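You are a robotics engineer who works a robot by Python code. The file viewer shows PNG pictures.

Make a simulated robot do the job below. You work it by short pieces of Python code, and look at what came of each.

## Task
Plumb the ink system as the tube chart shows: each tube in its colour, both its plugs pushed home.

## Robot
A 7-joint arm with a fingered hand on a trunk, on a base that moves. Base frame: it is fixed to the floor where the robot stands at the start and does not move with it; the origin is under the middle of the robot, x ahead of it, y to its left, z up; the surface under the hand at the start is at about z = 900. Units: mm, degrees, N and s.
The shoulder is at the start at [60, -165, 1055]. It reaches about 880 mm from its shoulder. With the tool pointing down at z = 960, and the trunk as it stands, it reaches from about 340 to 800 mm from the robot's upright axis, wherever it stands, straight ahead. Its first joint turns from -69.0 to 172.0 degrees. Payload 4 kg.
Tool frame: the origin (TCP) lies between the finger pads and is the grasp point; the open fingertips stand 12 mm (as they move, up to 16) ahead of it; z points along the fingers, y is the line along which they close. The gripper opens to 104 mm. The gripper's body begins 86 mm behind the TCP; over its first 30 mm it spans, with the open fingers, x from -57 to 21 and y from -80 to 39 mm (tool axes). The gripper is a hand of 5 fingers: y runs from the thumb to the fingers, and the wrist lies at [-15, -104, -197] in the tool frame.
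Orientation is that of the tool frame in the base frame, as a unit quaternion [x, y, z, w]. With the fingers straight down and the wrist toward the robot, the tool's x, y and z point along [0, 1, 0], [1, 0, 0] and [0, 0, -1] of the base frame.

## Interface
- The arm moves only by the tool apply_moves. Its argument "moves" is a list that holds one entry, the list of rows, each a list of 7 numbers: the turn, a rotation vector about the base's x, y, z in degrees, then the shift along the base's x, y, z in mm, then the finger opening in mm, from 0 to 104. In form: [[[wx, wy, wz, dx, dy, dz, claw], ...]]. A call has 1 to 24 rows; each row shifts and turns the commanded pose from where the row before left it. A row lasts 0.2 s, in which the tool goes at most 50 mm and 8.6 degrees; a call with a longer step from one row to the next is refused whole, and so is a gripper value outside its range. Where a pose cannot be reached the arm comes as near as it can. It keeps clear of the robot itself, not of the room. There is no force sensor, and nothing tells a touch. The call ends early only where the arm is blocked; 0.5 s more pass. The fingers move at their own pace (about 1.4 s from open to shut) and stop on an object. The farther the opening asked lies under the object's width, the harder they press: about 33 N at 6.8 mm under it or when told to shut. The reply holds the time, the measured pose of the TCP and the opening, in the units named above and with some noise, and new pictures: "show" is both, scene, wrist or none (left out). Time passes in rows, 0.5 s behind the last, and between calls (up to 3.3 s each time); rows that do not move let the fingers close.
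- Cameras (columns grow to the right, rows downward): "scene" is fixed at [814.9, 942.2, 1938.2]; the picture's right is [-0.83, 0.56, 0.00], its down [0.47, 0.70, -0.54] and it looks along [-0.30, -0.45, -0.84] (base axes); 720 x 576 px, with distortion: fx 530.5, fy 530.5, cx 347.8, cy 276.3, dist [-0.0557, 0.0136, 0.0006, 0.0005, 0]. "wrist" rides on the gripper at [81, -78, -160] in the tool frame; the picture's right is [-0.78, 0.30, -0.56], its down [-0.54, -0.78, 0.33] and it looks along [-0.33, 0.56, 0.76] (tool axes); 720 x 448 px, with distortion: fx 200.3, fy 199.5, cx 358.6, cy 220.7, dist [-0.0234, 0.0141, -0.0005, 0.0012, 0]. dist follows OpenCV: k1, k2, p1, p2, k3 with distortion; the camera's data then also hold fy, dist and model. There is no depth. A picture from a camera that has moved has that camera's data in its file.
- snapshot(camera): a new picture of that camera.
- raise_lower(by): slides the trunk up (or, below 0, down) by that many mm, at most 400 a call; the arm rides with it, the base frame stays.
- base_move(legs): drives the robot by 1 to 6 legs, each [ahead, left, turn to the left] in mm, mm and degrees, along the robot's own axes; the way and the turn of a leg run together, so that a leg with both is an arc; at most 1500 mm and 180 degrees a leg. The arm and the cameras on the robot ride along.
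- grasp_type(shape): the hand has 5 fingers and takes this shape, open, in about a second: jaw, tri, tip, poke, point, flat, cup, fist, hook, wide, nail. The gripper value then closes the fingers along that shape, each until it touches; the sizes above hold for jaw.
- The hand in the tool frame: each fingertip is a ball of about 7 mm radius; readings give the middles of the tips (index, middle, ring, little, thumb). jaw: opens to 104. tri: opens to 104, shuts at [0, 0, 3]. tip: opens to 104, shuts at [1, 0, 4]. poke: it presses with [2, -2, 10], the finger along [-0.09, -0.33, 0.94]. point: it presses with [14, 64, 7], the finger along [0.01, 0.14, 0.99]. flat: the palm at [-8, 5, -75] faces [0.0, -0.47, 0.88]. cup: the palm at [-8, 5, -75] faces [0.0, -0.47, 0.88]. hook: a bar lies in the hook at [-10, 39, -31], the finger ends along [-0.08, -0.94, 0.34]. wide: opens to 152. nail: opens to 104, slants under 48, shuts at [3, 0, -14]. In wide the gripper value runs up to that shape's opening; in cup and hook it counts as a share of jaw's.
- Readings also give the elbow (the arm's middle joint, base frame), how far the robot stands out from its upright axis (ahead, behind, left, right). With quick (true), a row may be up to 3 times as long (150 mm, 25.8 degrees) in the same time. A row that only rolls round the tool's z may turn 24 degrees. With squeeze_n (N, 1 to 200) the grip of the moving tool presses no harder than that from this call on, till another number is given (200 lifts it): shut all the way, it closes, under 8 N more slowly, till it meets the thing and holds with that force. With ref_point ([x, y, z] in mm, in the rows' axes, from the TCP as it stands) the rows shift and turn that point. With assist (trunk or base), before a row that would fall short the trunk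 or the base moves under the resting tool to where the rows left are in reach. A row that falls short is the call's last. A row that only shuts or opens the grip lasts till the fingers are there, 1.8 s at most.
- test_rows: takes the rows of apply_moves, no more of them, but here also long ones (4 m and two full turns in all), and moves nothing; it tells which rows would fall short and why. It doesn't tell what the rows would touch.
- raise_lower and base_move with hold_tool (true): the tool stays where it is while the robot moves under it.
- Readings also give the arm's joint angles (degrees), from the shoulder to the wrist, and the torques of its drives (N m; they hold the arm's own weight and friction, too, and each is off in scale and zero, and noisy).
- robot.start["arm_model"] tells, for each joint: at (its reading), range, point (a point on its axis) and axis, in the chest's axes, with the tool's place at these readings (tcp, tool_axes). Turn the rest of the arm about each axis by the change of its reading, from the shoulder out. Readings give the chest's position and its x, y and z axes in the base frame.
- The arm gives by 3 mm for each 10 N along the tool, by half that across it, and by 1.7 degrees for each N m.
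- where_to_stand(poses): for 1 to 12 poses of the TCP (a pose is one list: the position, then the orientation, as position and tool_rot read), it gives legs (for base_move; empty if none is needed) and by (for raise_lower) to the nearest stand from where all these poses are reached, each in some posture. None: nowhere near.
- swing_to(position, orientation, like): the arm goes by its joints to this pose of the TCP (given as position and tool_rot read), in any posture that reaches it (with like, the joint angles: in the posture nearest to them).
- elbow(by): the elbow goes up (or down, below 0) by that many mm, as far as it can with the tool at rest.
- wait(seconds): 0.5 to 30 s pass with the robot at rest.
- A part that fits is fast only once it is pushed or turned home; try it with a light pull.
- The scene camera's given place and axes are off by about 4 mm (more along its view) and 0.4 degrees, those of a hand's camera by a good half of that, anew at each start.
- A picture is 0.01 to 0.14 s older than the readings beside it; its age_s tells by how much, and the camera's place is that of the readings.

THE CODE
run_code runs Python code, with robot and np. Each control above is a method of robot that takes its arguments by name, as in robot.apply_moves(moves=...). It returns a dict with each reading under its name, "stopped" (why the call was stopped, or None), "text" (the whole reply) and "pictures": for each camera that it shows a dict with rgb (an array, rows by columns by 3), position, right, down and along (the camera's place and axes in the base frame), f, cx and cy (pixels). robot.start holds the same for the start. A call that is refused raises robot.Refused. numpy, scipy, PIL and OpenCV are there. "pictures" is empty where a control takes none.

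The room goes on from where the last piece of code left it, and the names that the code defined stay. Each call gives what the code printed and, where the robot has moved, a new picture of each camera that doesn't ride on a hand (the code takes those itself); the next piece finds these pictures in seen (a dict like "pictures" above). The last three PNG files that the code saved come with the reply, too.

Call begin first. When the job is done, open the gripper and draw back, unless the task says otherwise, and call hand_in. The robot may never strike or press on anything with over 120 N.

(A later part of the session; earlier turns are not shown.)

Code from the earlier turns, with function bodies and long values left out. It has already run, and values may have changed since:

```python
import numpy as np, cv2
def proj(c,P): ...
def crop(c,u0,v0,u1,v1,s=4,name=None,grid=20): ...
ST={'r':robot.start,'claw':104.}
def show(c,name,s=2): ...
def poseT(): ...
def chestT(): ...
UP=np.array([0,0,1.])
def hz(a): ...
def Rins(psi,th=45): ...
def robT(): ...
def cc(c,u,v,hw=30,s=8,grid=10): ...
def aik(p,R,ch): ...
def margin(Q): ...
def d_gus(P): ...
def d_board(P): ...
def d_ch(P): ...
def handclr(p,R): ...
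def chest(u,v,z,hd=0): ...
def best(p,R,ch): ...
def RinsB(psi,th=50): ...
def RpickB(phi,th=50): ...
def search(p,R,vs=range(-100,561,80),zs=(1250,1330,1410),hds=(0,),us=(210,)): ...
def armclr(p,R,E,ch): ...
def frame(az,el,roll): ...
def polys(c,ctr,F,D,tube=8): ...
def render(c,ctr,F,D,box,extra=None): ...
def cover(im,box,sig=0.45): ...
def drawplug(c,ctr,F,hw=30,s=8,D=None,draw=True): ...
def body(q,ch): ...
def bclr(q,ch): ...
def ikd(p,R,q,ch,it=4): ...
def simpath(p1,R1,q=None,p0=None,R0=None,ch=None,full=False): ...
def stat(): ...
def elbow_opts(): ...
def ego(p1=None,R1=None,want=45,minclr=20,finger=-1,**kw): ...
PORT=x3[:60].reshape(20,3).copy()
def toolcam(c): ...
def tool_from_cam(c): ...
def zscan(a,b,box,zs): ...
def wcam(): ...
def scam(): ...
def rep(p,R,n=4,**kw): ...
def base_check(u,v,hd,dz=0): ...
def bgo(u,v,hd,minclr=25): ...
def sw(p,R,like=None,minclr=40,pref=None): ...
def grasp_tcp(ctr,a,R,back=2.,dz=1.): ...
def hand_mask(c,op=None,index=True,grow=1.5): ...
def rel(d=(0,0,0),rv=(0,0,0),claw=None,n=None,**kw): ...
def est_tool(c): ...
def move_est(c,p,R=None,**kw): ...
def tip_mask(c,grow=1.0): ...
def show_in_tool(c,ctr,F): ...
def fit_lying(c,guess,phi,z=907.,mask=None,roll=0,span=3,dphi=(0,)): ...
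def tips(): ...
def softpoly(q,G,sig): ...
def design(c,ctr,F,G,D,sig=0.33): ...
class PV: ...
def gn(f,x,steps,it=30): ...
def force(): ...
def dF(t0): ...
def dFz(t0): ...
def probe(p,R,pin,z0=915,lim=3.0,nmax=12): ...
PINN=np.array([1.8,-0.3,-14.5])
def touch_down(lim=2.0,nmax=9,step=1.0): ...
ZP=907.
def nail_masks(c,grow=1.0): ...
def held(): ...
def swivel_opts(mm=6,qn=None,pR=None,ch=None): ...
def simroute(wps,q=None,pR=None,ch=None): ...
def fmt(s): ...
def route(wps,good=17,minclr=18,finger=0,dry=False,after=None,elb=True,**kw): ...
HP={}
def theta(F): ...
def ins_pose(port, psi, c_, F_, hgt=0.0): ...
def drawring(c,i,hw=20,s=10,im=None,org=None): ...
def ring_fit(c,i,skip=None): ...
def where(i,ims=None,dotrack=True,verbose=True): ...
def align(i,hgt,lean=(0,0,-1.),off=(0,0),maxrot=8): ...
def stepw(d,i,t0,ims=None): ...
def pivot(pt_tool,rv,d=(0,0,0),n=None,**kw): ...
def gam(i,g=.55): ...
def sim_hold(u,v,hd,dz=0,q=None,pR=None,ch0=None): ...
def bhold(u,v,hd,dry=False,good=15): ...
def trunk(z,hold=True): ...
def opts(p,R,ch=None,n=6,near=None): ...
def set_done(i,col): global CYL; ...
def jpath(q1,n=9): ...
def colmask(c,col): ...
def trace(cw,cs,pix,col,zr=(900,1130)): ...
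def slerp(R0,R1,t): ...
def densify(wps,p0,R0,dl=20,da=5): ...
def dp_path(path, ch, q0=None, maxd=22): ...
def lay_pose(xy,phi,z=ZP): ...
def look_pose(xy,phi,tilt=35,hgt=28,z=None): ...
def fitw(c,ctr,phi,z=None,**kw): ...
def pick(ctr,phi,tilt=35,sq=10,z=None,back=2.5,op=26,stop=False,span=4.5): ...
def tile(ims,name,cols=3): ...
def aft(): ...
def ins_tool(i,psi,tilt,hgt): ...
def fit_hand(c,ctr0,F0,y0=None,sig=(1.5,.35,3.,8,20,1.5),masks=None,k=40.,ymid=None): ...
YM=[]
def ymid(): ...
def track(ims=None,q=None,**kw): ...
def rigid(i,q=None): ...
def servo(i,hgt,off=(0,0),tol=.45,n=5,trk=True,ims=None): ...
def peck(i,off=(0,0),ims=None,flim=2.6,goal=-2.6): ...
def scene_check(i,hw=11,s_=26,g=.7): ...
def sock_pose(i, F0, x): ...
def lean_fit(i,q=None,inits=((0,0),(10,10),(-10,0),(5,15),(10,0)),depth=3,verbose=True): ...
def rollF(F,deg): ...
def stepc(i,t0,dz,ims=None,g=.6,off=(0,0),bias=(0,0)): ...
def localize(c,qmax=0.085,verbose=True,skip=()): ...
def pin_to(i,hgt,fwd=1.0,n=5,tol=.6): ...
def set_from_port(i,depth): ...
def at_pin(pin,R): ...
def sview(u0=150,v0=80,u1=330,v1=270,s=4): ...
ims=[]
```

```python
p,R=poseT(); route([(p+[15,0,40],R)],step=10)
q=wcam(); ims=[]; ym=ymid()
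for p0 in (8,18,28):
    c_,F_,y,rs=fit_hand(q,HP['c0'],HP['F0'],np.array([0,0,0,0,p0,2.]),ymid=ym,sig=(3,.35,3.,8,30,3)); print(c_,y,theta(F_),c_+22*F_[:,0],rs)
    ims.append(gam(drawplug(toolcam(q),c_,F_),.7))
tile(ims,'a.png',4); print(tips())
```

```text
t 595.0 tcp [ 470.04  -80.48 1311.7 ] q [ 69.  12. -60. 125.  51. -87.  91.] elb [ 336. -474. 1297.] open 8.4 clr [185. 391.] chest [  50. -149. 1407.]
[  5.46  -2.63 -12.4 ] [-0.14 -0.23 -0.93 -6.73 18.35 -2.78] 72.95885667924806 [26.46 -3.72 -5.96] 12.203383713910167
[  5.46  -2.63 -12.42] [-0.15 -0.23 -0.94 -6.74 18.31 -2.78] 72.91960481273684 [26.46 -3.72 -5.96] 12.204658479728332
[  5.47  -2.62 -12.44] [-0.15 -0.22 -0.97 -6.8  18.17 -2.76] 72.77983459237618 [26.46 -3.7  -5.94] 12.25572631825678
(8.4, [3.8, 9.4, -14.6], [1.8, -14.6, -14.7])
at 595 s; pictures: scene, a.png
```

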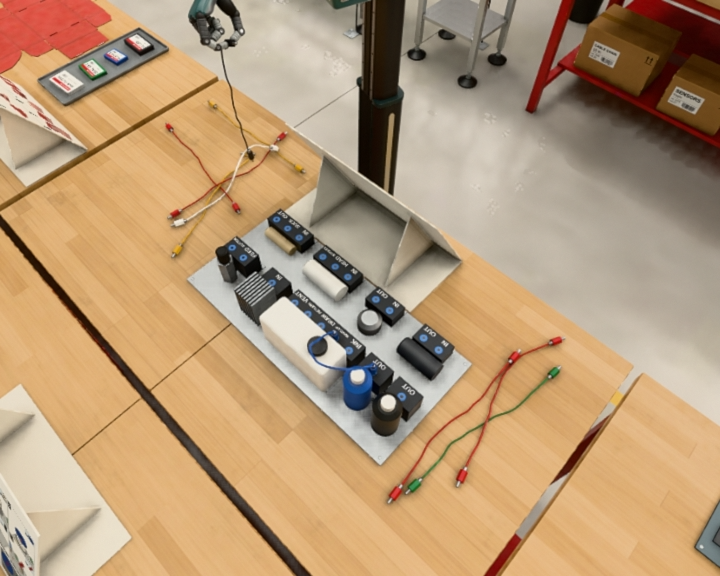

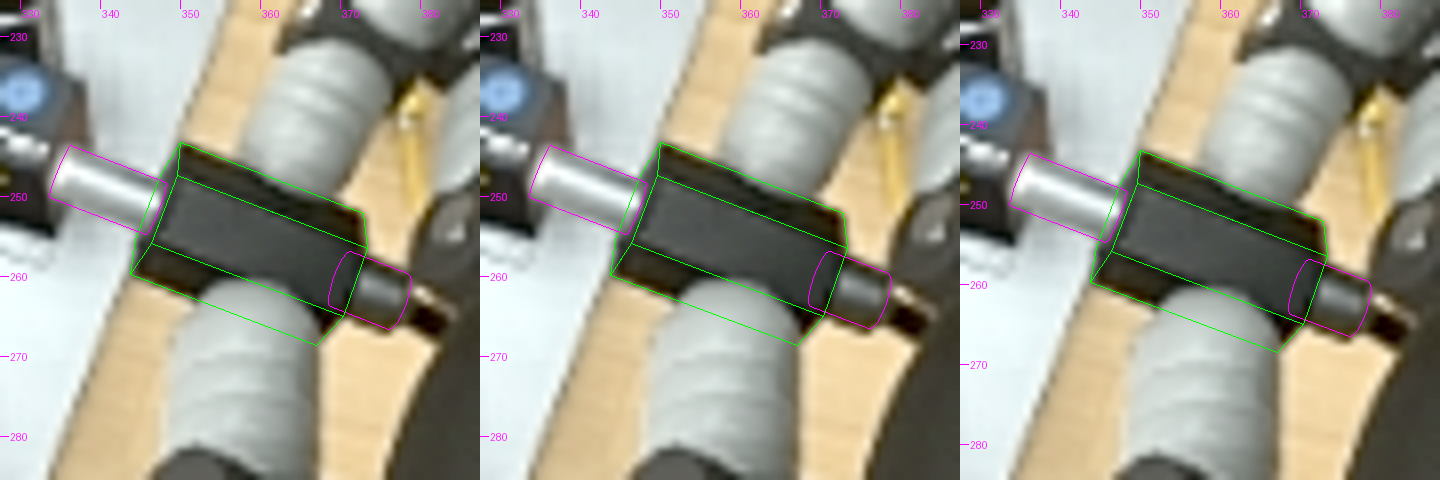

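```python
s=scam(); c=wcam()
tile([crop(s,205,115,305,205,9),crop(c,340,290,440,380,9)],'a.png',2)
```

```text
at 598 s; pictures: a.png
```

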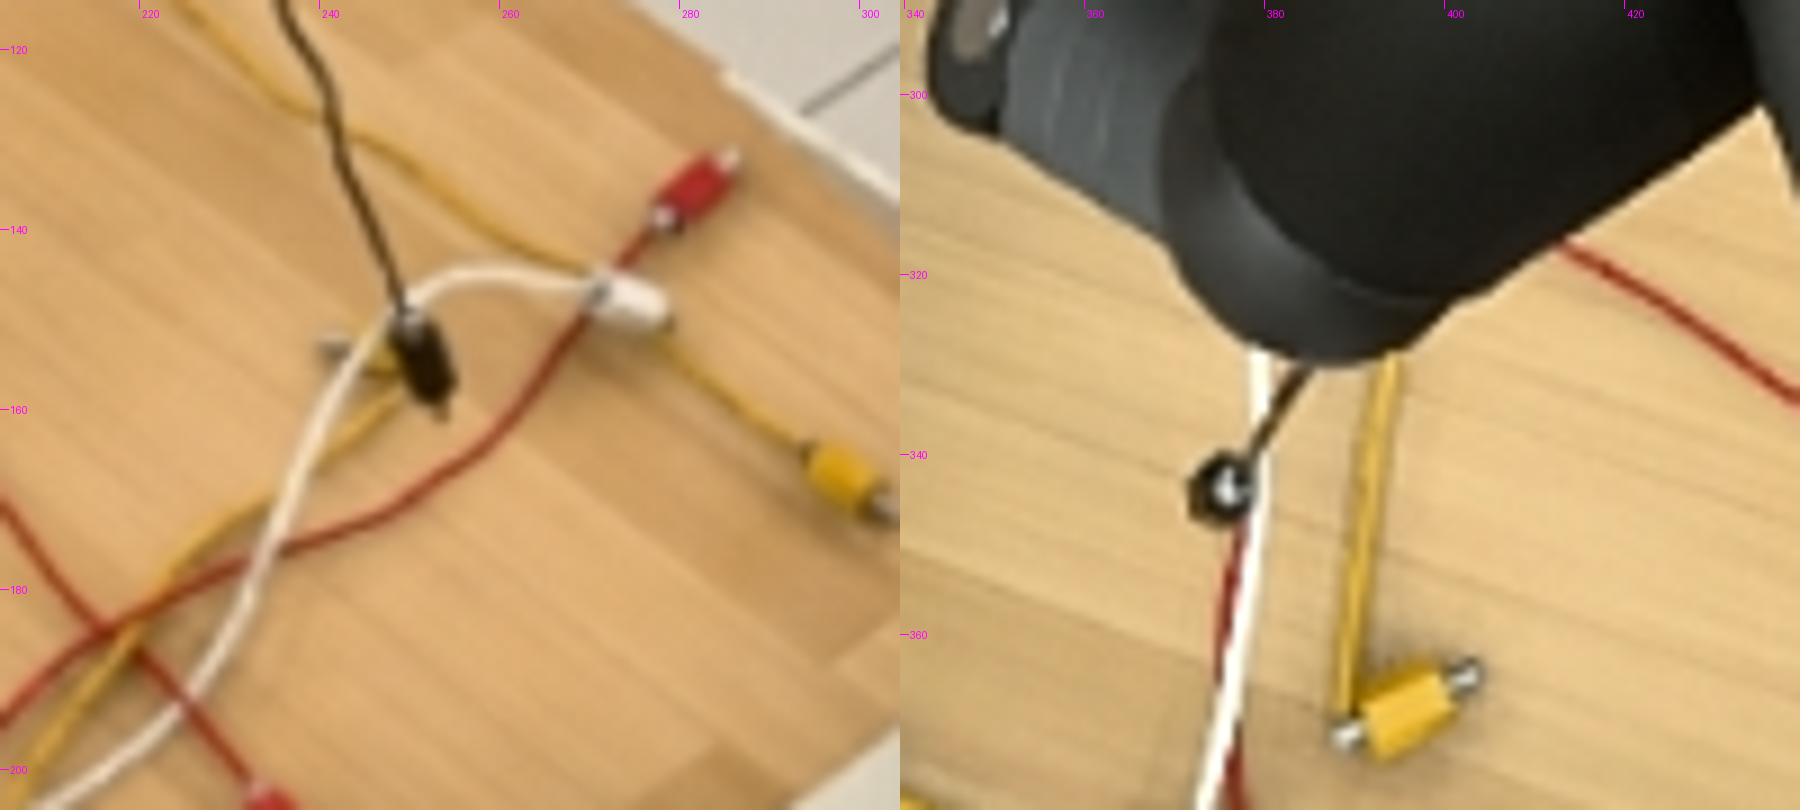

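```python
ims=[]
p,R=poseT()
for d in ([0,10,-60],[0,55,-65],[10,85,-40],[20,85,10]):
    route([(p+d,R)],step=10); ims.append(crop(scam(),205,115,315,215,4))
tile(ims,'a.png',4)
```

```text
t 599.7 tcp [ 472.    -70.57 1251.5 ] q [ 62.  13. -66. 126.  42. -82.  90.] elb [ 314. -473. 1258.] open 8.4 clr [132. 331.] chest [  50. -149. 1407.]
t 602.2 tcp [ 469.27  -23.   1243.1 ] q [ 62.   5. -70. 122.  37. -84.  93.] elb [ 334. -431. 1252.] open 8.4 clr [ 98. 313.] chest [  51. -146. 1407.]
t 605.3 tcp [ 477.59    1.08 1273.1 ] q [ 66.  -0. -68. 117.  39. -86.  93.] elb [ 353. -405. 1272.] open 8.4 clr [118. 331.] chest [  51. -146. 1407.]
t 607.4 tcp [ 491.65    6.41 1321.2 ] q [ 76.  -2. -65. 113.  48. -85.  96.] elb [ 373. -401. 1324.] open 8.4 clr [166. 365.] chest [  51. -146. 1397.]
at 608 s; pictures: scene, a.png
```

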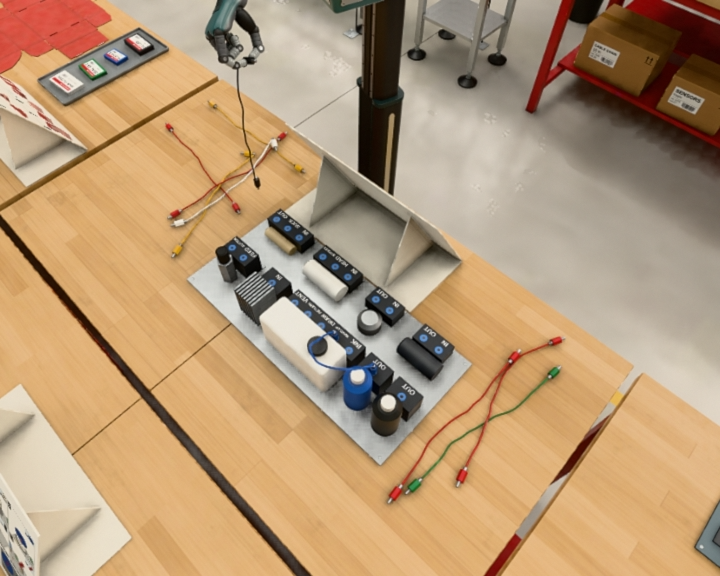

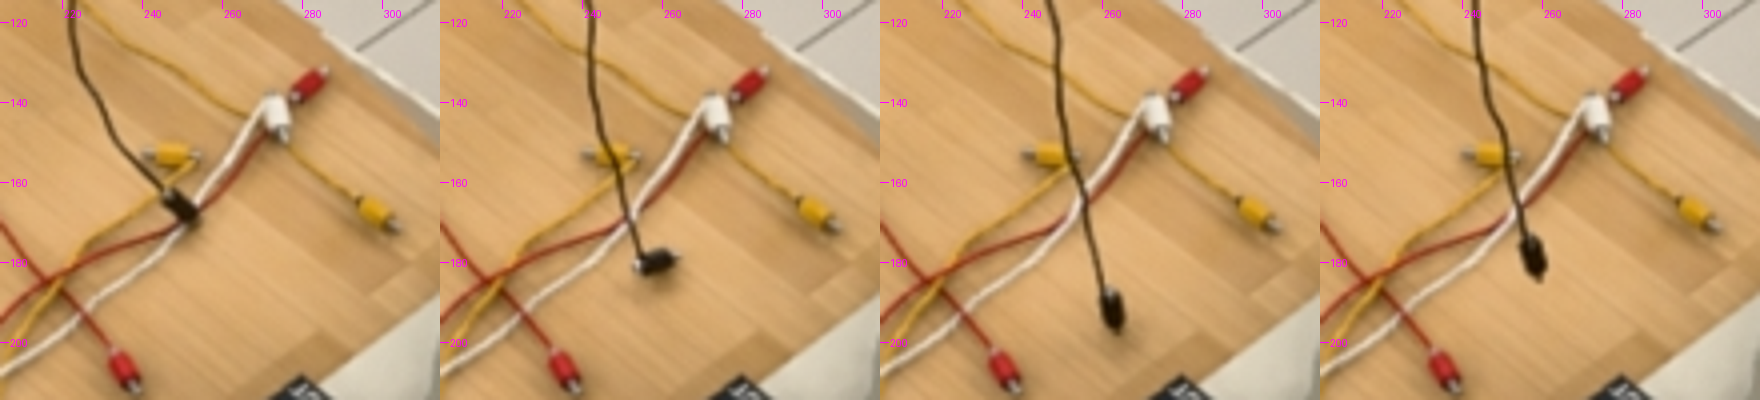

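```python
p,R=poseT()
ok=route([(np.array([600,-25,1330]),R),(np.array([730,-25,1325]),R)],step=20)
if ok:
    bgo(208,-150,-19); stat()
    for tgt in ((208,-150,0),(208,-150,25),(208,-100,10)): bhold(*tgt,dry=True)
```

```text
elbow 159 [105.   5. -88. 113.  61. -60. 115.]
t 617.1 tcp [ 731.41  -23.86 1324.2 ] q [ 98.  -8. -87.  56.  86. -47.  61.] elb [ 388. -362. 1443.] open 7.5 clr [304. 331.] chest [  52. -148. 1397.]
base [ 204.8 -149.8  -19.1]
t 619.5 tcp [ 888.81  -30.95 1323.9 ] q [ 98.  -8. -87.  56.  86. -47.  61.] elb [ 541. -369. 1445.] open 8.1 clr [399. 368.] chest [ 209. -151. 1398.]
hold sim 0 q[ 99.  20. -91.  75.  79. -48.  75.] clr 387 fing 0 marg 14 j6 47 err 0.2 score 18.1
hold sim 0 q[102.  56. -94.  95.  72. -52.  84.] clr 336 fing 0 marg 14 j6 47 err 0.2 score 18.1
hold sim 0 q[100.  41. -92.  87.  78. -49.  75.] clr 331 fing 0 marg 14 j6 47 err 0.2 score 18.1
at 620 s; pictures: scene
```

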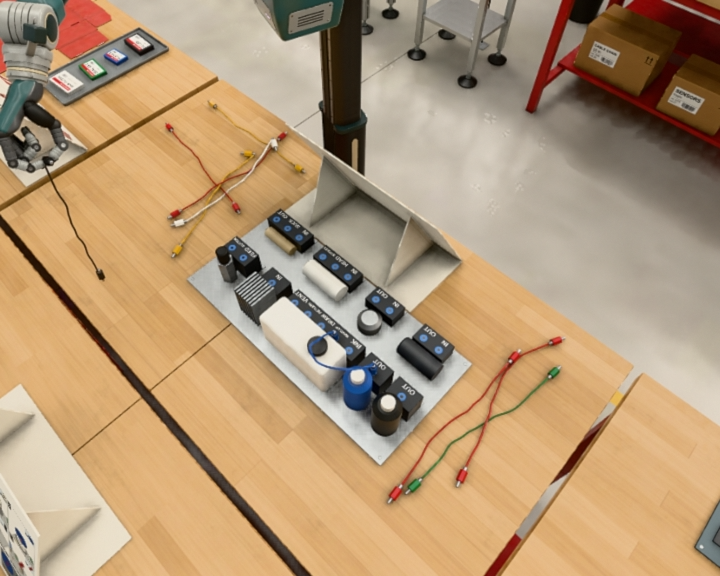

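```python
if bhold(208,-150,25):
    p,R=poseT()
    if route([(np.array([900,150,1325]),R)],step=25):
        bgo(208,430,25); stat(); print(tips())
        p,R=poseT()
        print(route([(np.array([892,790,1295]),R)],dry=True))
```

```text
base [ 208.8 -153.9   25.7] tool moved [2.5  0.68 0.4 ]
t 631.1 tcp [ 891.31  -30.27 1324.3 ] q [103.  58. -94.  97.  72. -54.  85.] elb [ 631. -437. 1441.] open 8.3 clr [332. 368.] chest [ 213. -152. 1395.]
t 634.3 tcp [ 898.72  151.11 1324.4 ] q [101.  29. -94.  75.  67. -54.  94.] elb [ 669. -273. 1453.] open 8.3 clr [328. 360.] chest [ 214. -151. 1398.]
base [202.6 437.3  26.3]
t 637.9 tcp [ 893.61  736.03 1324.9 ] q [101.  29. -94.  75.  67. -54.  94.] elb [ 668.  317. 1454.] open 8.3 clr [189. 368.] chest [ 209.  435. 1398.]
(8.3, [4.5, 9.9, -14.0], [1.6, -14.4, -14.8])
0 q[ 98.  20. -95.  66.  65. -52.  95.] clr 186 fing 362 marg 43 j6 52 err 0.0 score 23.5
{'q': array([ 97.71,  20.25, -94.8 ,  65.57,  65.33, -51.7 ,  94.62]), 'clr': np.float64(186.38522737709718), 'fc': np.float64(361.5292763115989), 'mm': np.float64(43.25025509298403), 's6': np.float64(51.70266700501696), 'err': np.float64(0.0066381648776318155), 'score': np.float64(23.52586438605221)}
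at 638 s; pictures: scene
```

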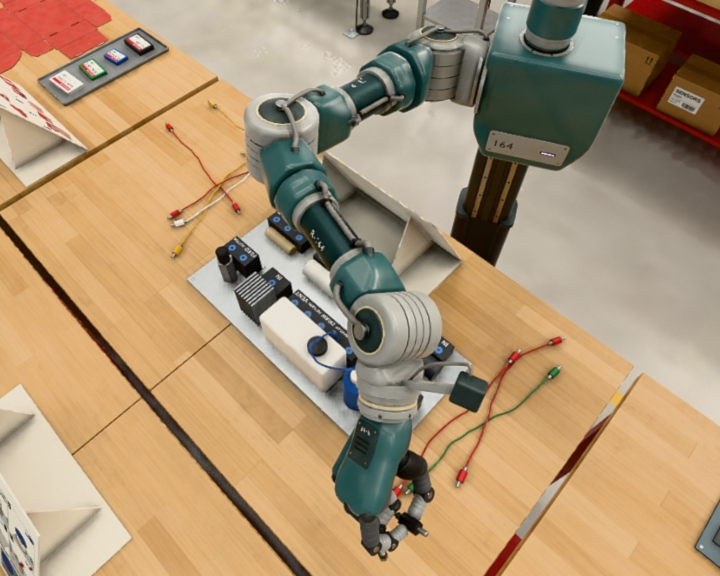

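```python
p,R=poseT(); ims=[]
def sv(u,v,z=905,hw=70,s=3.3):
    s_=scam(); uv=proj(s_,np.array([u,v,z])); return cc(s_,uv[0],uv[1],hw,s)
route([(np.array([892,820,1305]),R)],step=20); rel(n=4); ims.append(sv(890,700))
for w in ([892,760,1262],[892,690,1225],[890,610,1180]):
    route([(np.array(w,float),R)],step=12); ims.append(sv(890,700))
tile(ims,'a.png',4); show(wcam(),'b.png')
```

```text
t 643.5 tcp [ 892.38  824.73 1304.1 ] q [ 98.  14. -94.  59.  66. -52.  93.] elb [ 657.  404. 1443.] open 8.3 clr [189. 385.] chest [ 210.  437. 1400.]
Traceback (most recent call last):
  File "code136", line 4, in <module>
    route([(np.array([892,820,1305]),R)],step=20); rel(n=4); ims.append(sv(890,700))
                                                                        ~~^^^^^^^^^
  File "code136", line 3, in sv
    s_=scam(); uv=proj(s_,np.array([u,v,z])); return cc(s_,uv[0],uv[1],hw,s)
                                                     ~~^^^^^^^^^^^^^^^^^^^^^
  File "code19", line 11, in cc
    return crop(c,u0,v0,u0+2*hw,v0+2*hw,s,grid=grid)
  File "code2", line 49, in crop
    im=Image.fromarray(c['rgb'][v0:v1,u0:u1]).resize(((u1-u0)*s,(v1-v0)*s),Image.BICUBIC)
TypeError: 'float' object cannot be interpreted as an integer
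at 646 s; pictures: scene
```

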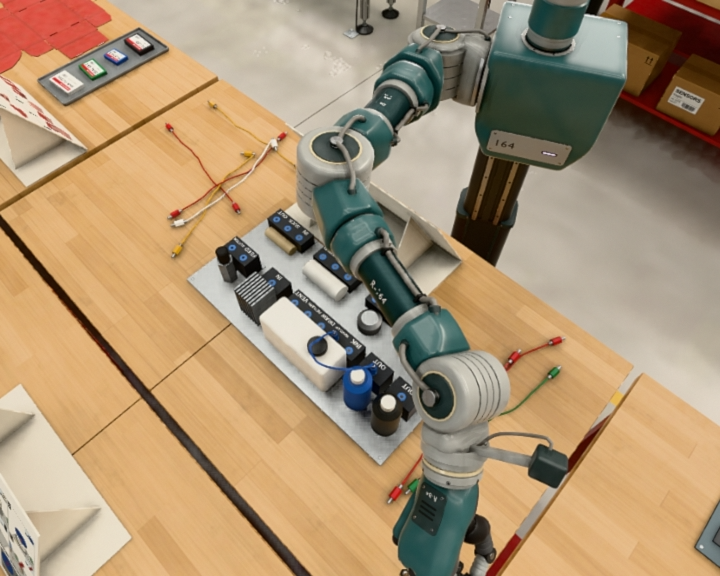

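```python
def sv(u,v,z=905,hw=70,s=3):
    s_=scam(); uv=proj(s_,np.array([u,v,z])); return cc(s_,uv[0],uv[1],hw,s)
for w in ([892,760,1262],[892,690,1225],[890,610,1180]):
    route([(np.array(w,float),R)],step=12); ims.append(sv(890,700))
tile(ims,'a.png',4); show(wcam(),'b.png')
```

```text
t 648.3 tcp [ 892.36  758.92 1260.1 ] q [ 95.  27. -96.  74.  60. -50.  99.] elb [ 672.  330. 1426.] open 8.4 clr [183. 322.] chest [ 210.  436. 1400.]
t 650.3 tcp [ 890.09  688.9  1224.8 ] q [ 93.  38. -98.  85.  57. -47. 100.] elb [ 663.  264. 1407.] open 8.4 clr [175. 268.] chest [ 210.  436. 1395.]
t 652.5 tcp [ 889.26  611.4  1181.2 ] q [  95.   49. -104.   93.   56.  -41.  102.] elb [ 652.  201. 1392.] open 8.4 clr [157. 211.] chest [ 209.  435. 1375.]
at 653 s; pictures: scene, a.png, b.png
```

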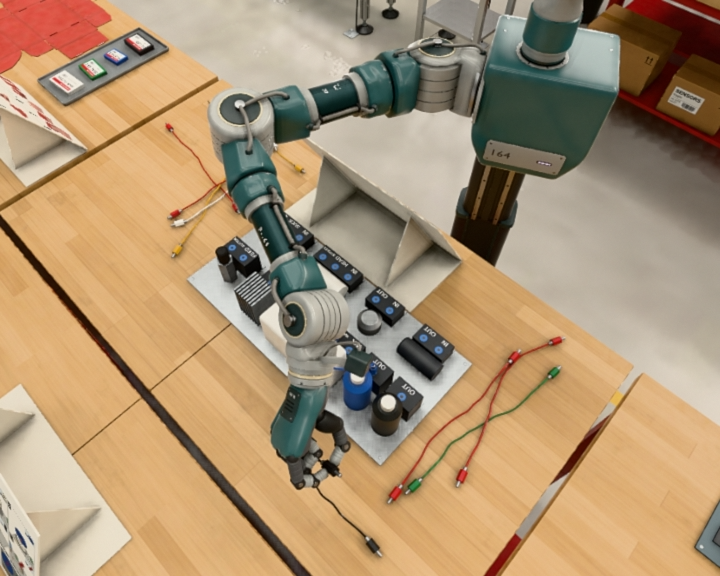

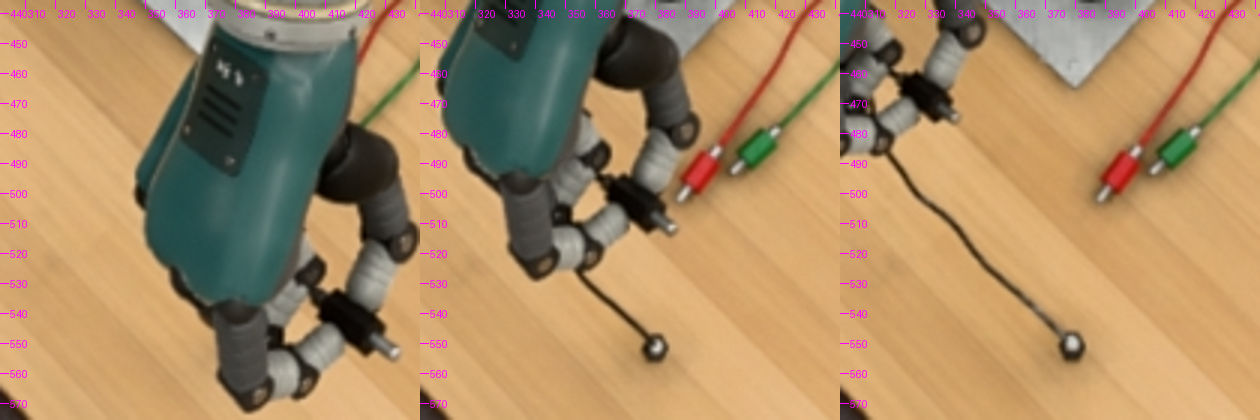

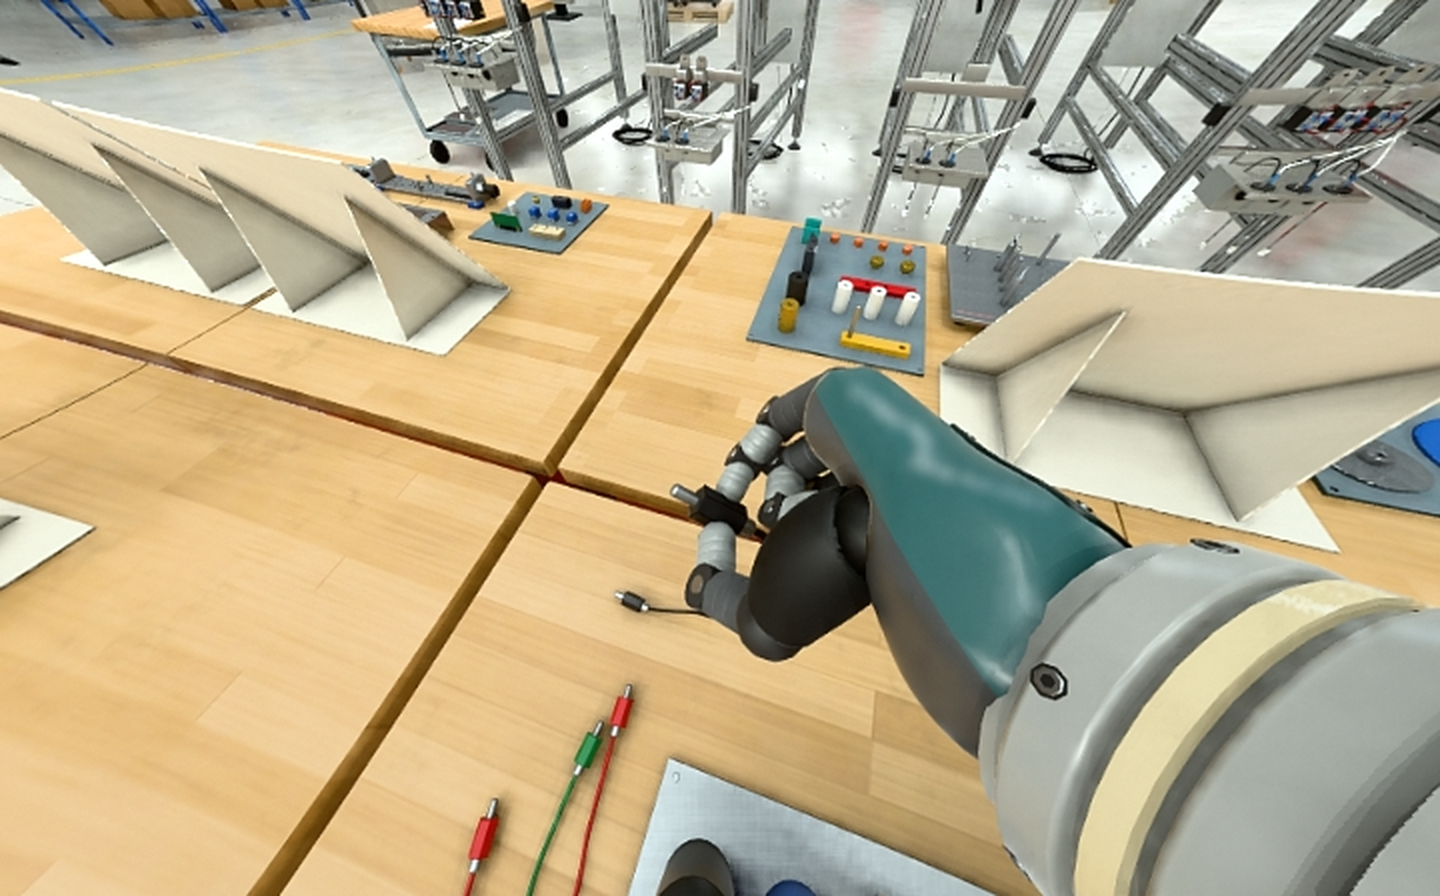

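```python
wps=[at_pin([885,520,1110],Rins(120,35)),at_pin([860,440,1020],Rins(155,35)),at_pin([840,410,935],Rins(175,35))]
s=route(wps,dry=True); ims=[]
if s['score']>10:
    route(wps,step=15,after=lambda:ims.append(sv(880,560,hw=110,s=2)))
    c=wcam(); ims.append(cc(c,360,255,55,4)); tile(ims,'a.png',4); print(tips())
```

```text
0 q[ 61.  32. -86.  14. 138. -87. -78.] clr 87 fing 33 marg 12 j6 24 err 17.0 score -100.0
at 653 s; pictures: none, as the robot has not moved
```

```python
trunk(1280); stat()
wps=[at_pin([880,530,1110],Rins(120,35)),at_pin([850,470,1020],Rins(150,35)),at_pin([830,450,935],Rins(165,35))]
s=route(wps,dry=True); ims=[]
if s['score']>10:
    route(wps,step=15,after=lambda:ims.append(sv(880,560,hw=110,s=2)))
    c=wcam(); ims.append(cc(c,360,255,55,4)); tile(ims,'a.png',4); print(tips())
```

```text
t 655.1 tcp [ 889.16  611.42 1181.  ] q [ 104.   50. -101.   93.   68.  -49.   93.] elb [ 647.  196. 1334.] open 8.4 clr [ 75. 211.] chest [ 209.  435. 1283.]
89 q[ 72.  47. -97.  48. 147. -72. -56.] clr 35 fing 28 marg 15 j6 25 err 0.2 score 15.8
elbow 89 [ 126.   41. -135.   92.   79.  -31.  101.]
elbow 20 [ 104.   57. -117.   83.  126.  -32.   14.]
t 665.1 tcp [824.65 451.69 922.  ] q [ 68.  48. -88.  49. 140. -73. -54.] elb [ 642.  202. 1192.] open 8.4 clr [29. 28.] chest [ 209.  435. 1283.]
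(8.4, [4.5, 9.9, -14.0], [1.6, -13.3, -15.3])
at 665 s; pictures: scene, a.png
```

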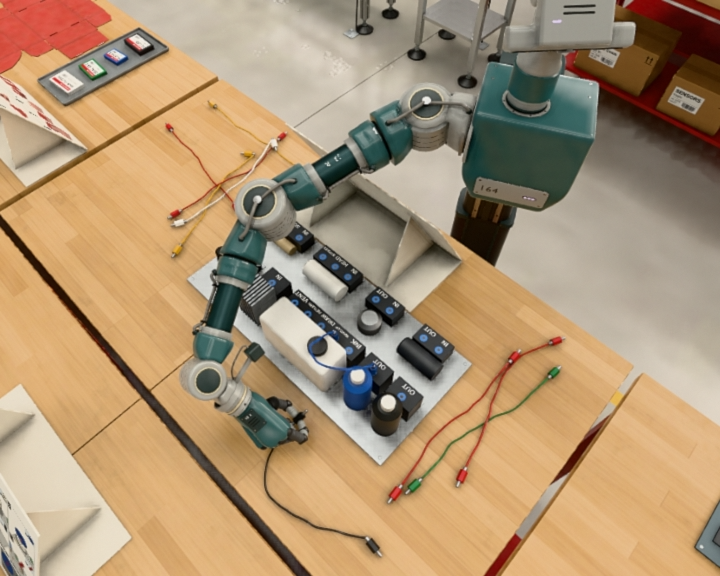

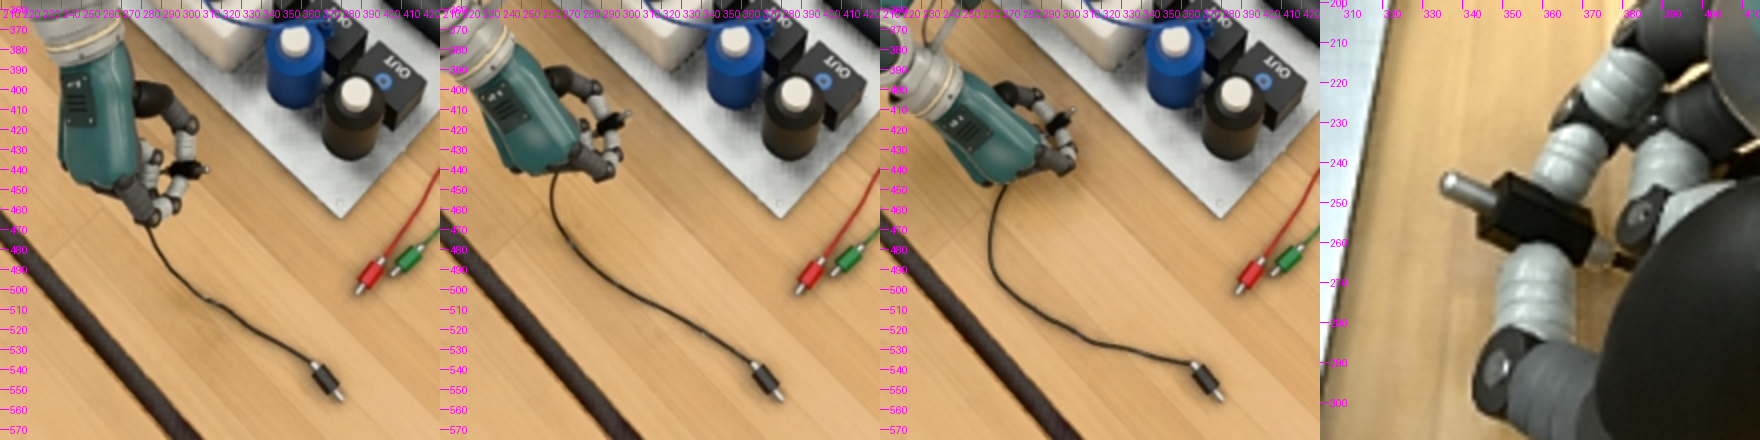

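```python
ims=[]
p,R=est_tool(wcam()); print(p+R@PINN)
rel([0,0,-(p+R@PINN)[2]+924],n=3); t0=force()[0]
for k in range(10):
    rel([0,0,-1.8]); c=wcam(); p,R=est_tool(c); f=dFz(t0); print((p+R@PINN).round(1),round(f,1),ST['r']['opening']); ims.append(cc(c,360,255,36,6))
    if f>3.5 or (p+R@PINN)[2]<907.3: break
tile(ims[-8:],'a.png',4)
```

```text
[831.07 449.27 934.65]
[830.8 450.1 922.9] -0.6 8.4
[830.2 448.3 920.8] -0.2 8.4
[832.  448.3 918.7] -0.0 8.4
[830.6 449.6 918.1] -0.5 8.4
[831.3 449.1 915.2] 0.1 8.4
[831.1 449.5 914.1] 0.1 8.4
[832.  449.5 912.1] 0.1 8.4
[830.9 449.8 911.2] 1.9 8.4
[831.8 449.7 909.6] 5.1 8.2
at 672 s; pictures: scene, a.png
```

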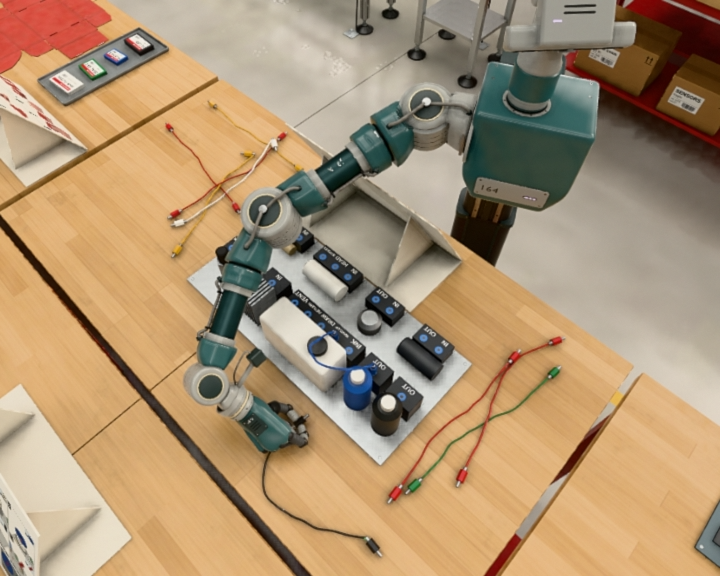

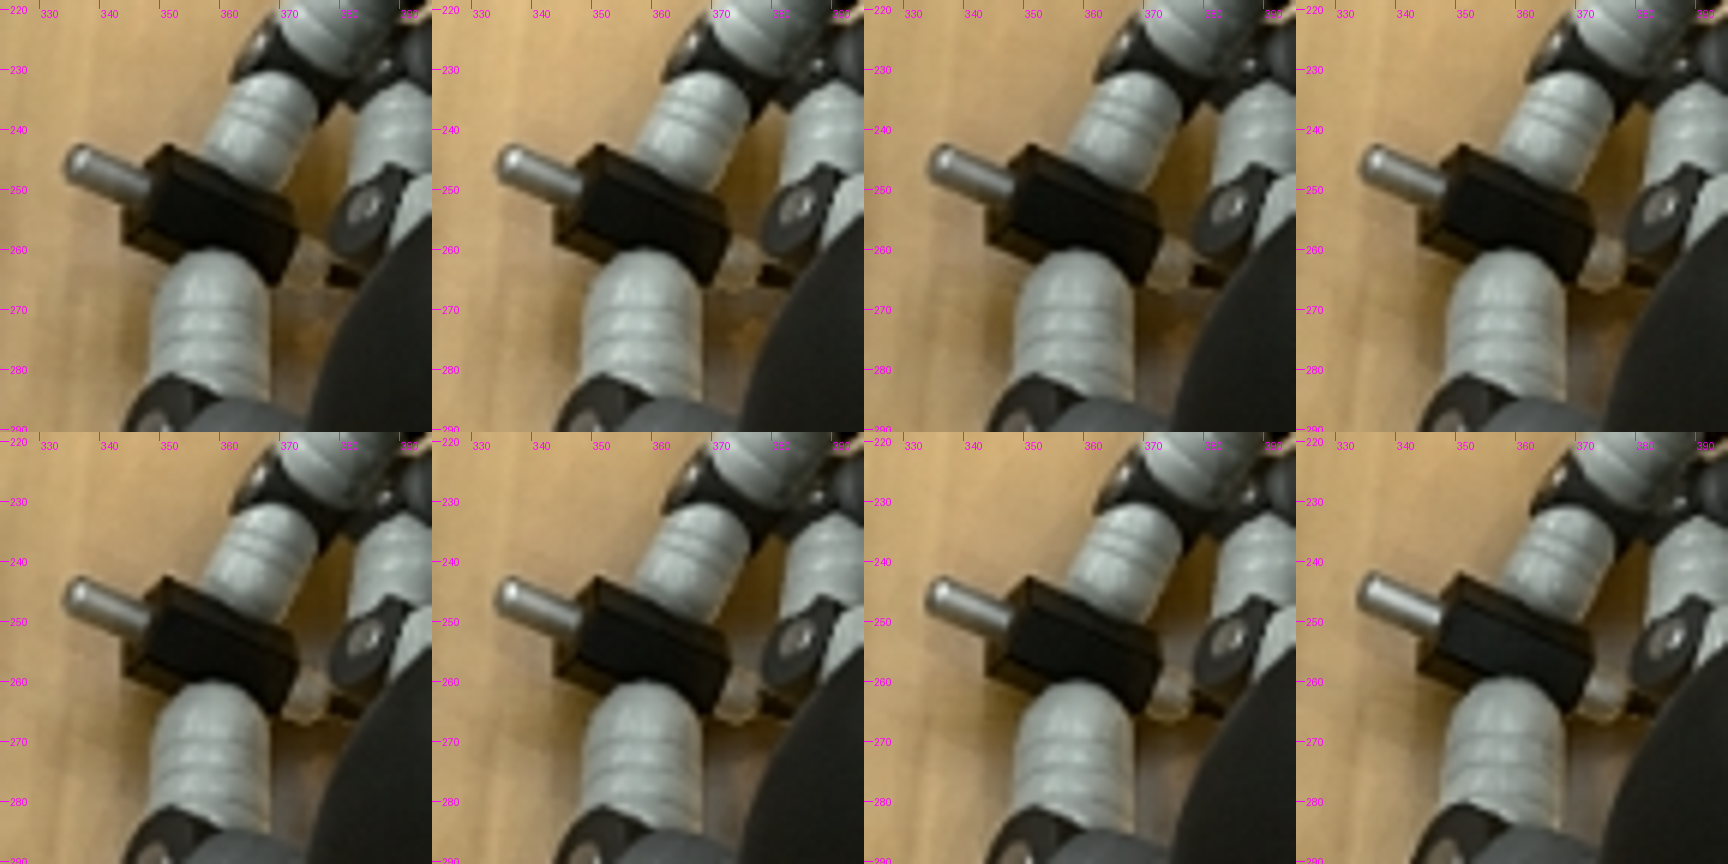

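```python
ims=[]
rel([0,0,1.5]); rel(claw=0,squeeze_n=2,n=2); ims.append(cc(wcam(),360,255,36,6))
rel(claw=16,n=2); ims.append(cc(wcam(),360,255,36,6)); rel(claw=26,n=2); ims.append(cc(wcam(),360,255,36,6))
rel([0,0,14],claw=34); c=wcam(); ims.append(cc(c,360,255,36,6)); tile(ims,'a.png',4)
ctr,F,x,rs=fitw(c,np.array([828,451,ZP]),165,span=6,dphi=(-20,-10,0,10,20)); print(x,rs); tile([drawplug(c,ctr,F,36,7)],'b.png',1)
```

```text
[826.77 446.61 182.8    4.06] 8.210871024626325
at 676 s; pictures: scene, a.png, b.png
```

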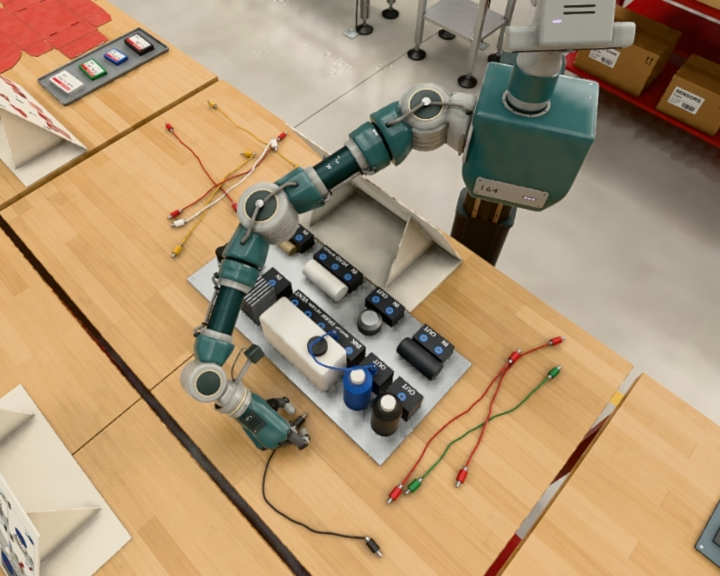

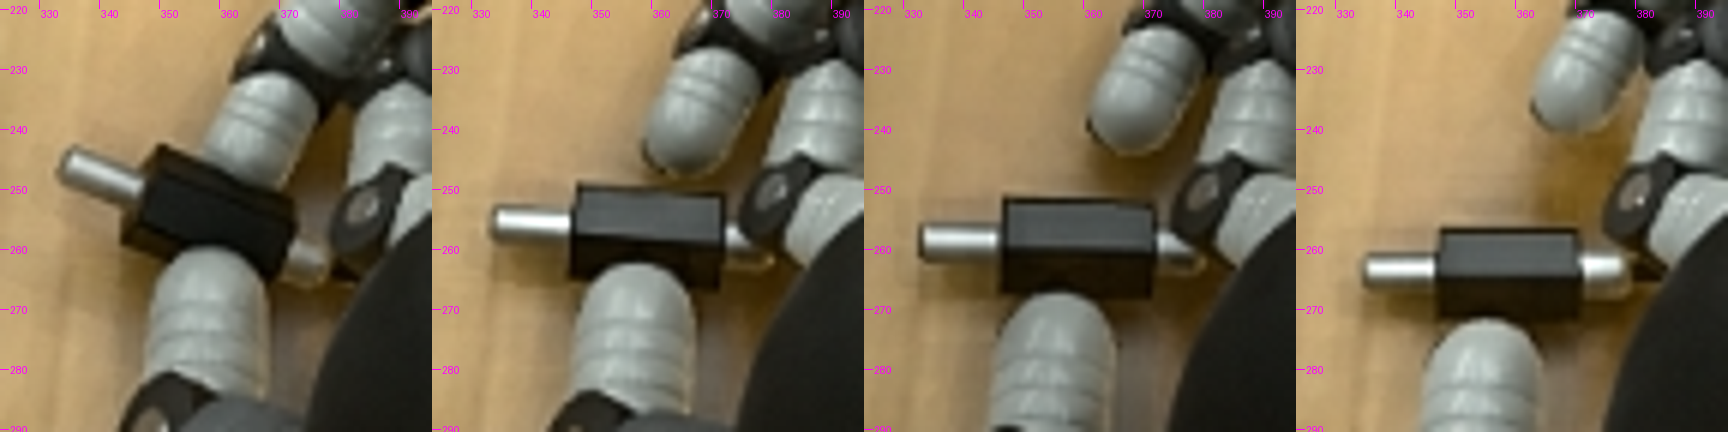

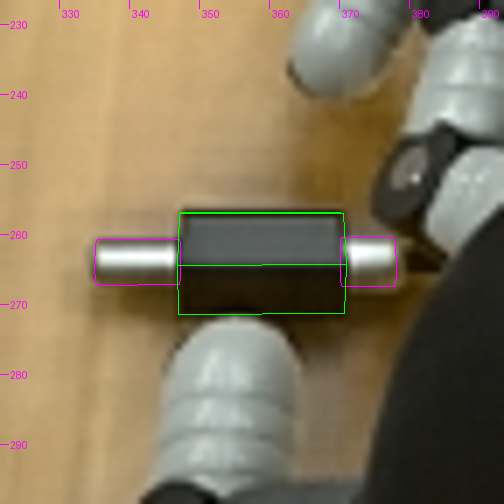

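```python
for ph in (175,183):
    R=Rins(ph,35); print(ph); route([at_pin([830,446.6,930],R),at_pin([830,446.6,907],R)],dry=True)
def ins_nom(i,psi,tilt,hgt):
    R=RinsB(psi,tilt); return PORT[i]+(hgt+25)*UP-R@PINN,R
for psi in (5,20,35):
    p,R=ins_nom(0,psi,58,-8); print(psi); rep(p,R,n=2,hds=(25,),vs=range(200,561,60),zs=(1280,1340,1400))
```

```text
175
20 q[  71.   36. -104.   28.  153.  -84.  -70.] clr 28 fing -0 marg 11 j6 83 err 0.0 score 13.2
183
0 q[ 68.  25. -89.   8. 136. -98. -78.] clr 20 fing 0 marg 6 j6 84 err 2.7 score 5.4
5
hand clr board 10.0 chart 63.0
  s 33 (210, 260, 1400, 25) [ 52.  19. -98.  93. -19. -57.  24.] [ 603.  158. 1195.] clr 64
  s 33 (210, 320, 1400, 25) [  52.   29. -102.  102.  -22.  -58.   28.] [ 612.  166. 1209.] clr 64
20
hand clr board 10.0 chart 83.0
  s 43 (210, 320, 1400, 25) [  55.   34. -103.  102.  -26.  -39.   26.] [ 620.  136. 1228.] clr 90
  s 43 (210, 260, 1400, 25) [  59.   24. -106.   94.  -22.  -40.   28.] [ 628.  140. 1231.] clr 90
35
hand clr board 8.0 chart 103.0
  s 35 (210, 260, 1400, 25) [ 51.  29. -92.  91. -12. -17.   3.] [ 611.  101. 1208.] clr 68
  s 35 (210, 320, 1400, 25) [  55.   38. -101.   99.  -31.  -18.   25.] [ 621.  116. 1239.] clr 68
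at 676 s; pictures: none, as the robot has not moved
```

```python
print(robT(),chestT()[0])
R=Rins(183,35); p=at_pin([830,446.6,907],R)[0]
rep(p,R,n=6,hds=(25,35),vs=range(320,561,40),zs=(1250,1280,1310),us=(215,))
for t in ((215,430,35),(215,390,35),(215,470,35)): bhold(*t,dry=True)
```

```text
(np.float64(202.5913775016311), np.float64(437.68877500113206), 26.3) [ 208.52  434.35 1283.  ]
hand clr board 2.0 chart 357.0
  s 24 (215, 440, 1310, 35) [  69.   42. -118.   26.  -14.   87.   99.] [ 679.  303. 1205.] clr 58
  s 24 (215, 480, 1310, 35) [  68.   45. -121.   25.  -11.   90.   95.] [ 677.  326. 1207.] clr 58
  s 22 (215, 400, 1310, 35) [  69.   37. -120.   23.  -12.   86.  101.] [ 680.  289. 1202.] clr 57
  s 20 (215, 520, 1310, 35) [  67.   46. -123.   21.   -9.   93.   91.] [ 673.  354. 1202.] clr 57
  s 20 (215, 480, 1280, 35) [  76.   49. -127.   35.  -10.   86.   97.] [ 682.  306. 1212.] clr 38
  s 19 (215, 440, 1280, 35) [  76.   46. -123.   35.  -13.   84.  101.] [ 685.  282. 1209.] clr 37
hold sim 10 q[ 67.  60. -96.  55. 150. -67. -58.] clr 30 fing 0 marg 14 j6 67 err 0.3 score 14.2
hold sim 10 q[ 68.  56. -96.  55. 149. -65. -55.] clr 30 fing 0 marg 14 j6 65 err 0.3 score 14.2
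hold sim 10 q[ 66.  63. -96.  54. 151. -70. -62.] clr 30 fing 0 marg 13 j6 70 err 0.3 score 14.1
at 676 s; pictures: none, as the robot has not moved
```

```python
rel([0,0,10])
if bhold(215,440,35):
    trunk(1300)
    R=Rins(183,35); s=route([at_pin([830,446.6,935],R),at_pin([830,446.6,907],R)],dry=True)
    if s['score']>9:
        rel(claw=40); route([at_pin([830,446.6,935],R)],good=10)
        YM.clear(); print(pick(np.array([826.8,446.6,ZP]),183,back=4)); stat()
```

```text
elbow 11
base [215.3 444.5  34.9] tool moved [-1.09 -0.79  0.4 ]
t 680.3 tcp [823.45 449.91 922.6 ] q [ 69.  64. -95.  61. 148. -66. -55.] elb [ 658.  184. 1216.] open 32.7 clr [38. 29.] chest [ 222.  435. 1279.]
0 q[ 66.  47. -97.  34. 147. -86. -74.] clr 45 fing -0 marg 16 j6 76 err 0.0 score 20.2
t 683.1 tcp [822.29 446.48 922.6 ] q [ 66.  52. -91.  43. 142. -85. -69.] elb [ 674.  245. 1207.] open 38.8 clr [52. 31.] chest [ 222.  436. 1301.]
fit1 [826.99 446.04 182.3    4.67] 6.8
fit2 [827.49 445.89 181.74   5.24] 8.2
touch [-0.3 -0.  -0.1  0.7  1.1  3.6] pin [831.73 447.19 908.08]
fit3 [828.42 445.73 181.32   2.93] 8.3 in tool [  4.14  -1.64 -12.08]
(8.3, [3.8, 9.4, -12.8], [2.7, -14.3, -15.5])
closed [  4.2   -2.64 -10.16] [ 0.81 -0.03  0.58] theta 54.2 [ 1.14 -0.21  1.54  0.22 -1.11 -2.35] 9.2
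(8.0, [4.1, 11.2, -12.9], [2.7, -15.5, -14.3])
  hand c [ 3.78 -2.15 -9.11] y [-4.05  2.68  1.33] theta 56.9 tip [22.21 -2.27  2.9 ] res 8.0 open 8.0 ym -2.15
True
t 693.4 tcp [825.1  445.76 906.  ] q [ 64.  50. -90.  39. 142. -85. -70.] elb [ 669.  254. 1201.] open 8.0 clr [47. 12.] chest [ 223.  437. 1299.]
at 693 s; pictures: scene, pk.png
```

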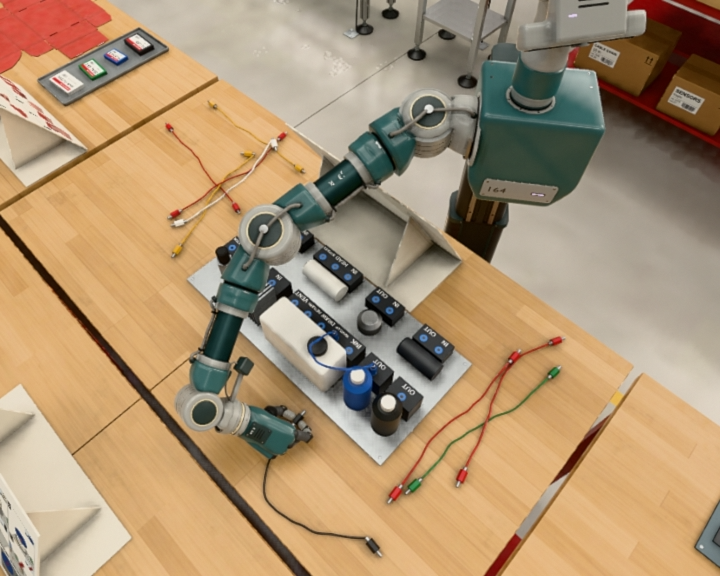

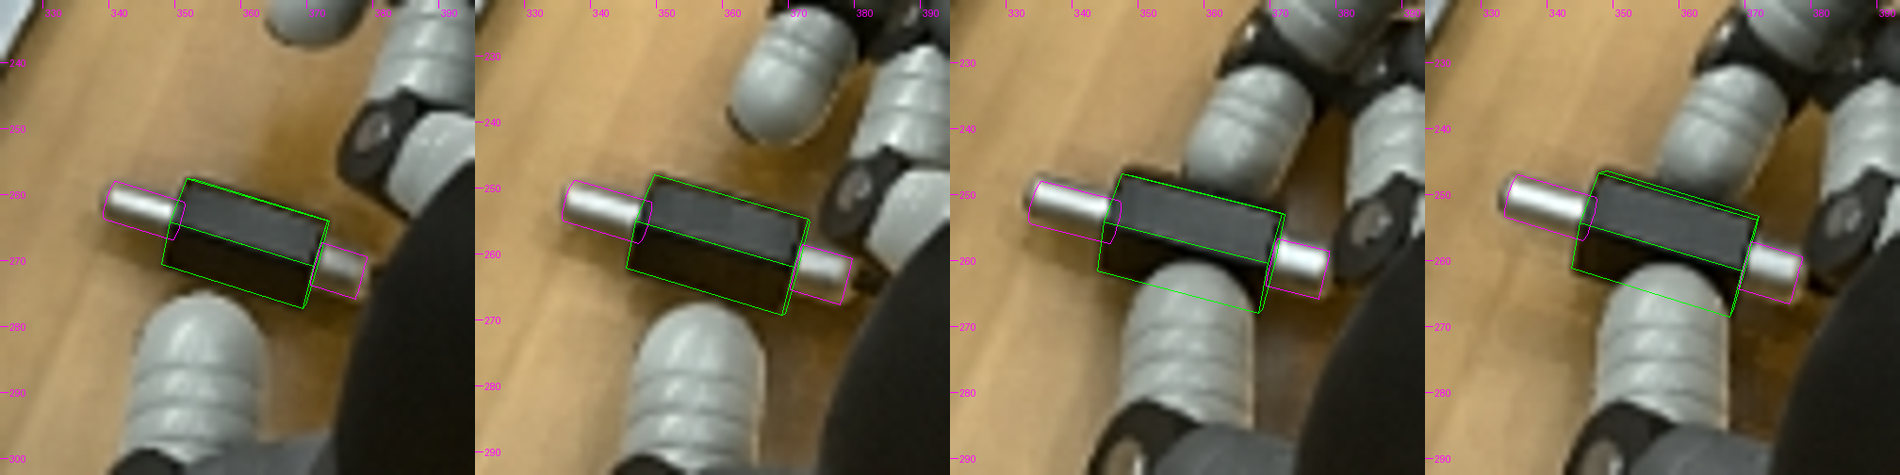

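```python
ims=[]
track(ims); rel(n=10); track(ims); rel([0,0,20],n=4); rel(n=10); track(ims); print(tips()); ims.append(gam(drawplug(toolcam(wcam()),HP['c'],HP['F'],draw=False),.7)); tile(ims,'a.png',4)
```

```text
hand c [ 3.79 -2.16 -9.13] y [-4.05  2.68  1.33] theta 56.9 tip [22.22 -2.28  2.88] res 8.1 open 8.0 ym -2.15
  hand c [ 3.83 -2.15 -9.19] y [-4.64  2.73  1.27] theta 57.0 tip [22.27 -2.29  2.8 ] res 8.9 open 7.7 ym -2.15
  hand c [ 4.18 -2.12 -9.85] y [-7.88  1.26  0.41] theta 55.5 tip [22.3  -2.6   2.62] res 8.9 open 7.7 ym -2.15
(7.7, [4.1, 11.2, -12.9], [2.7, -15.5, -14.3])
at 699 s; pictures: scene, a.png
```

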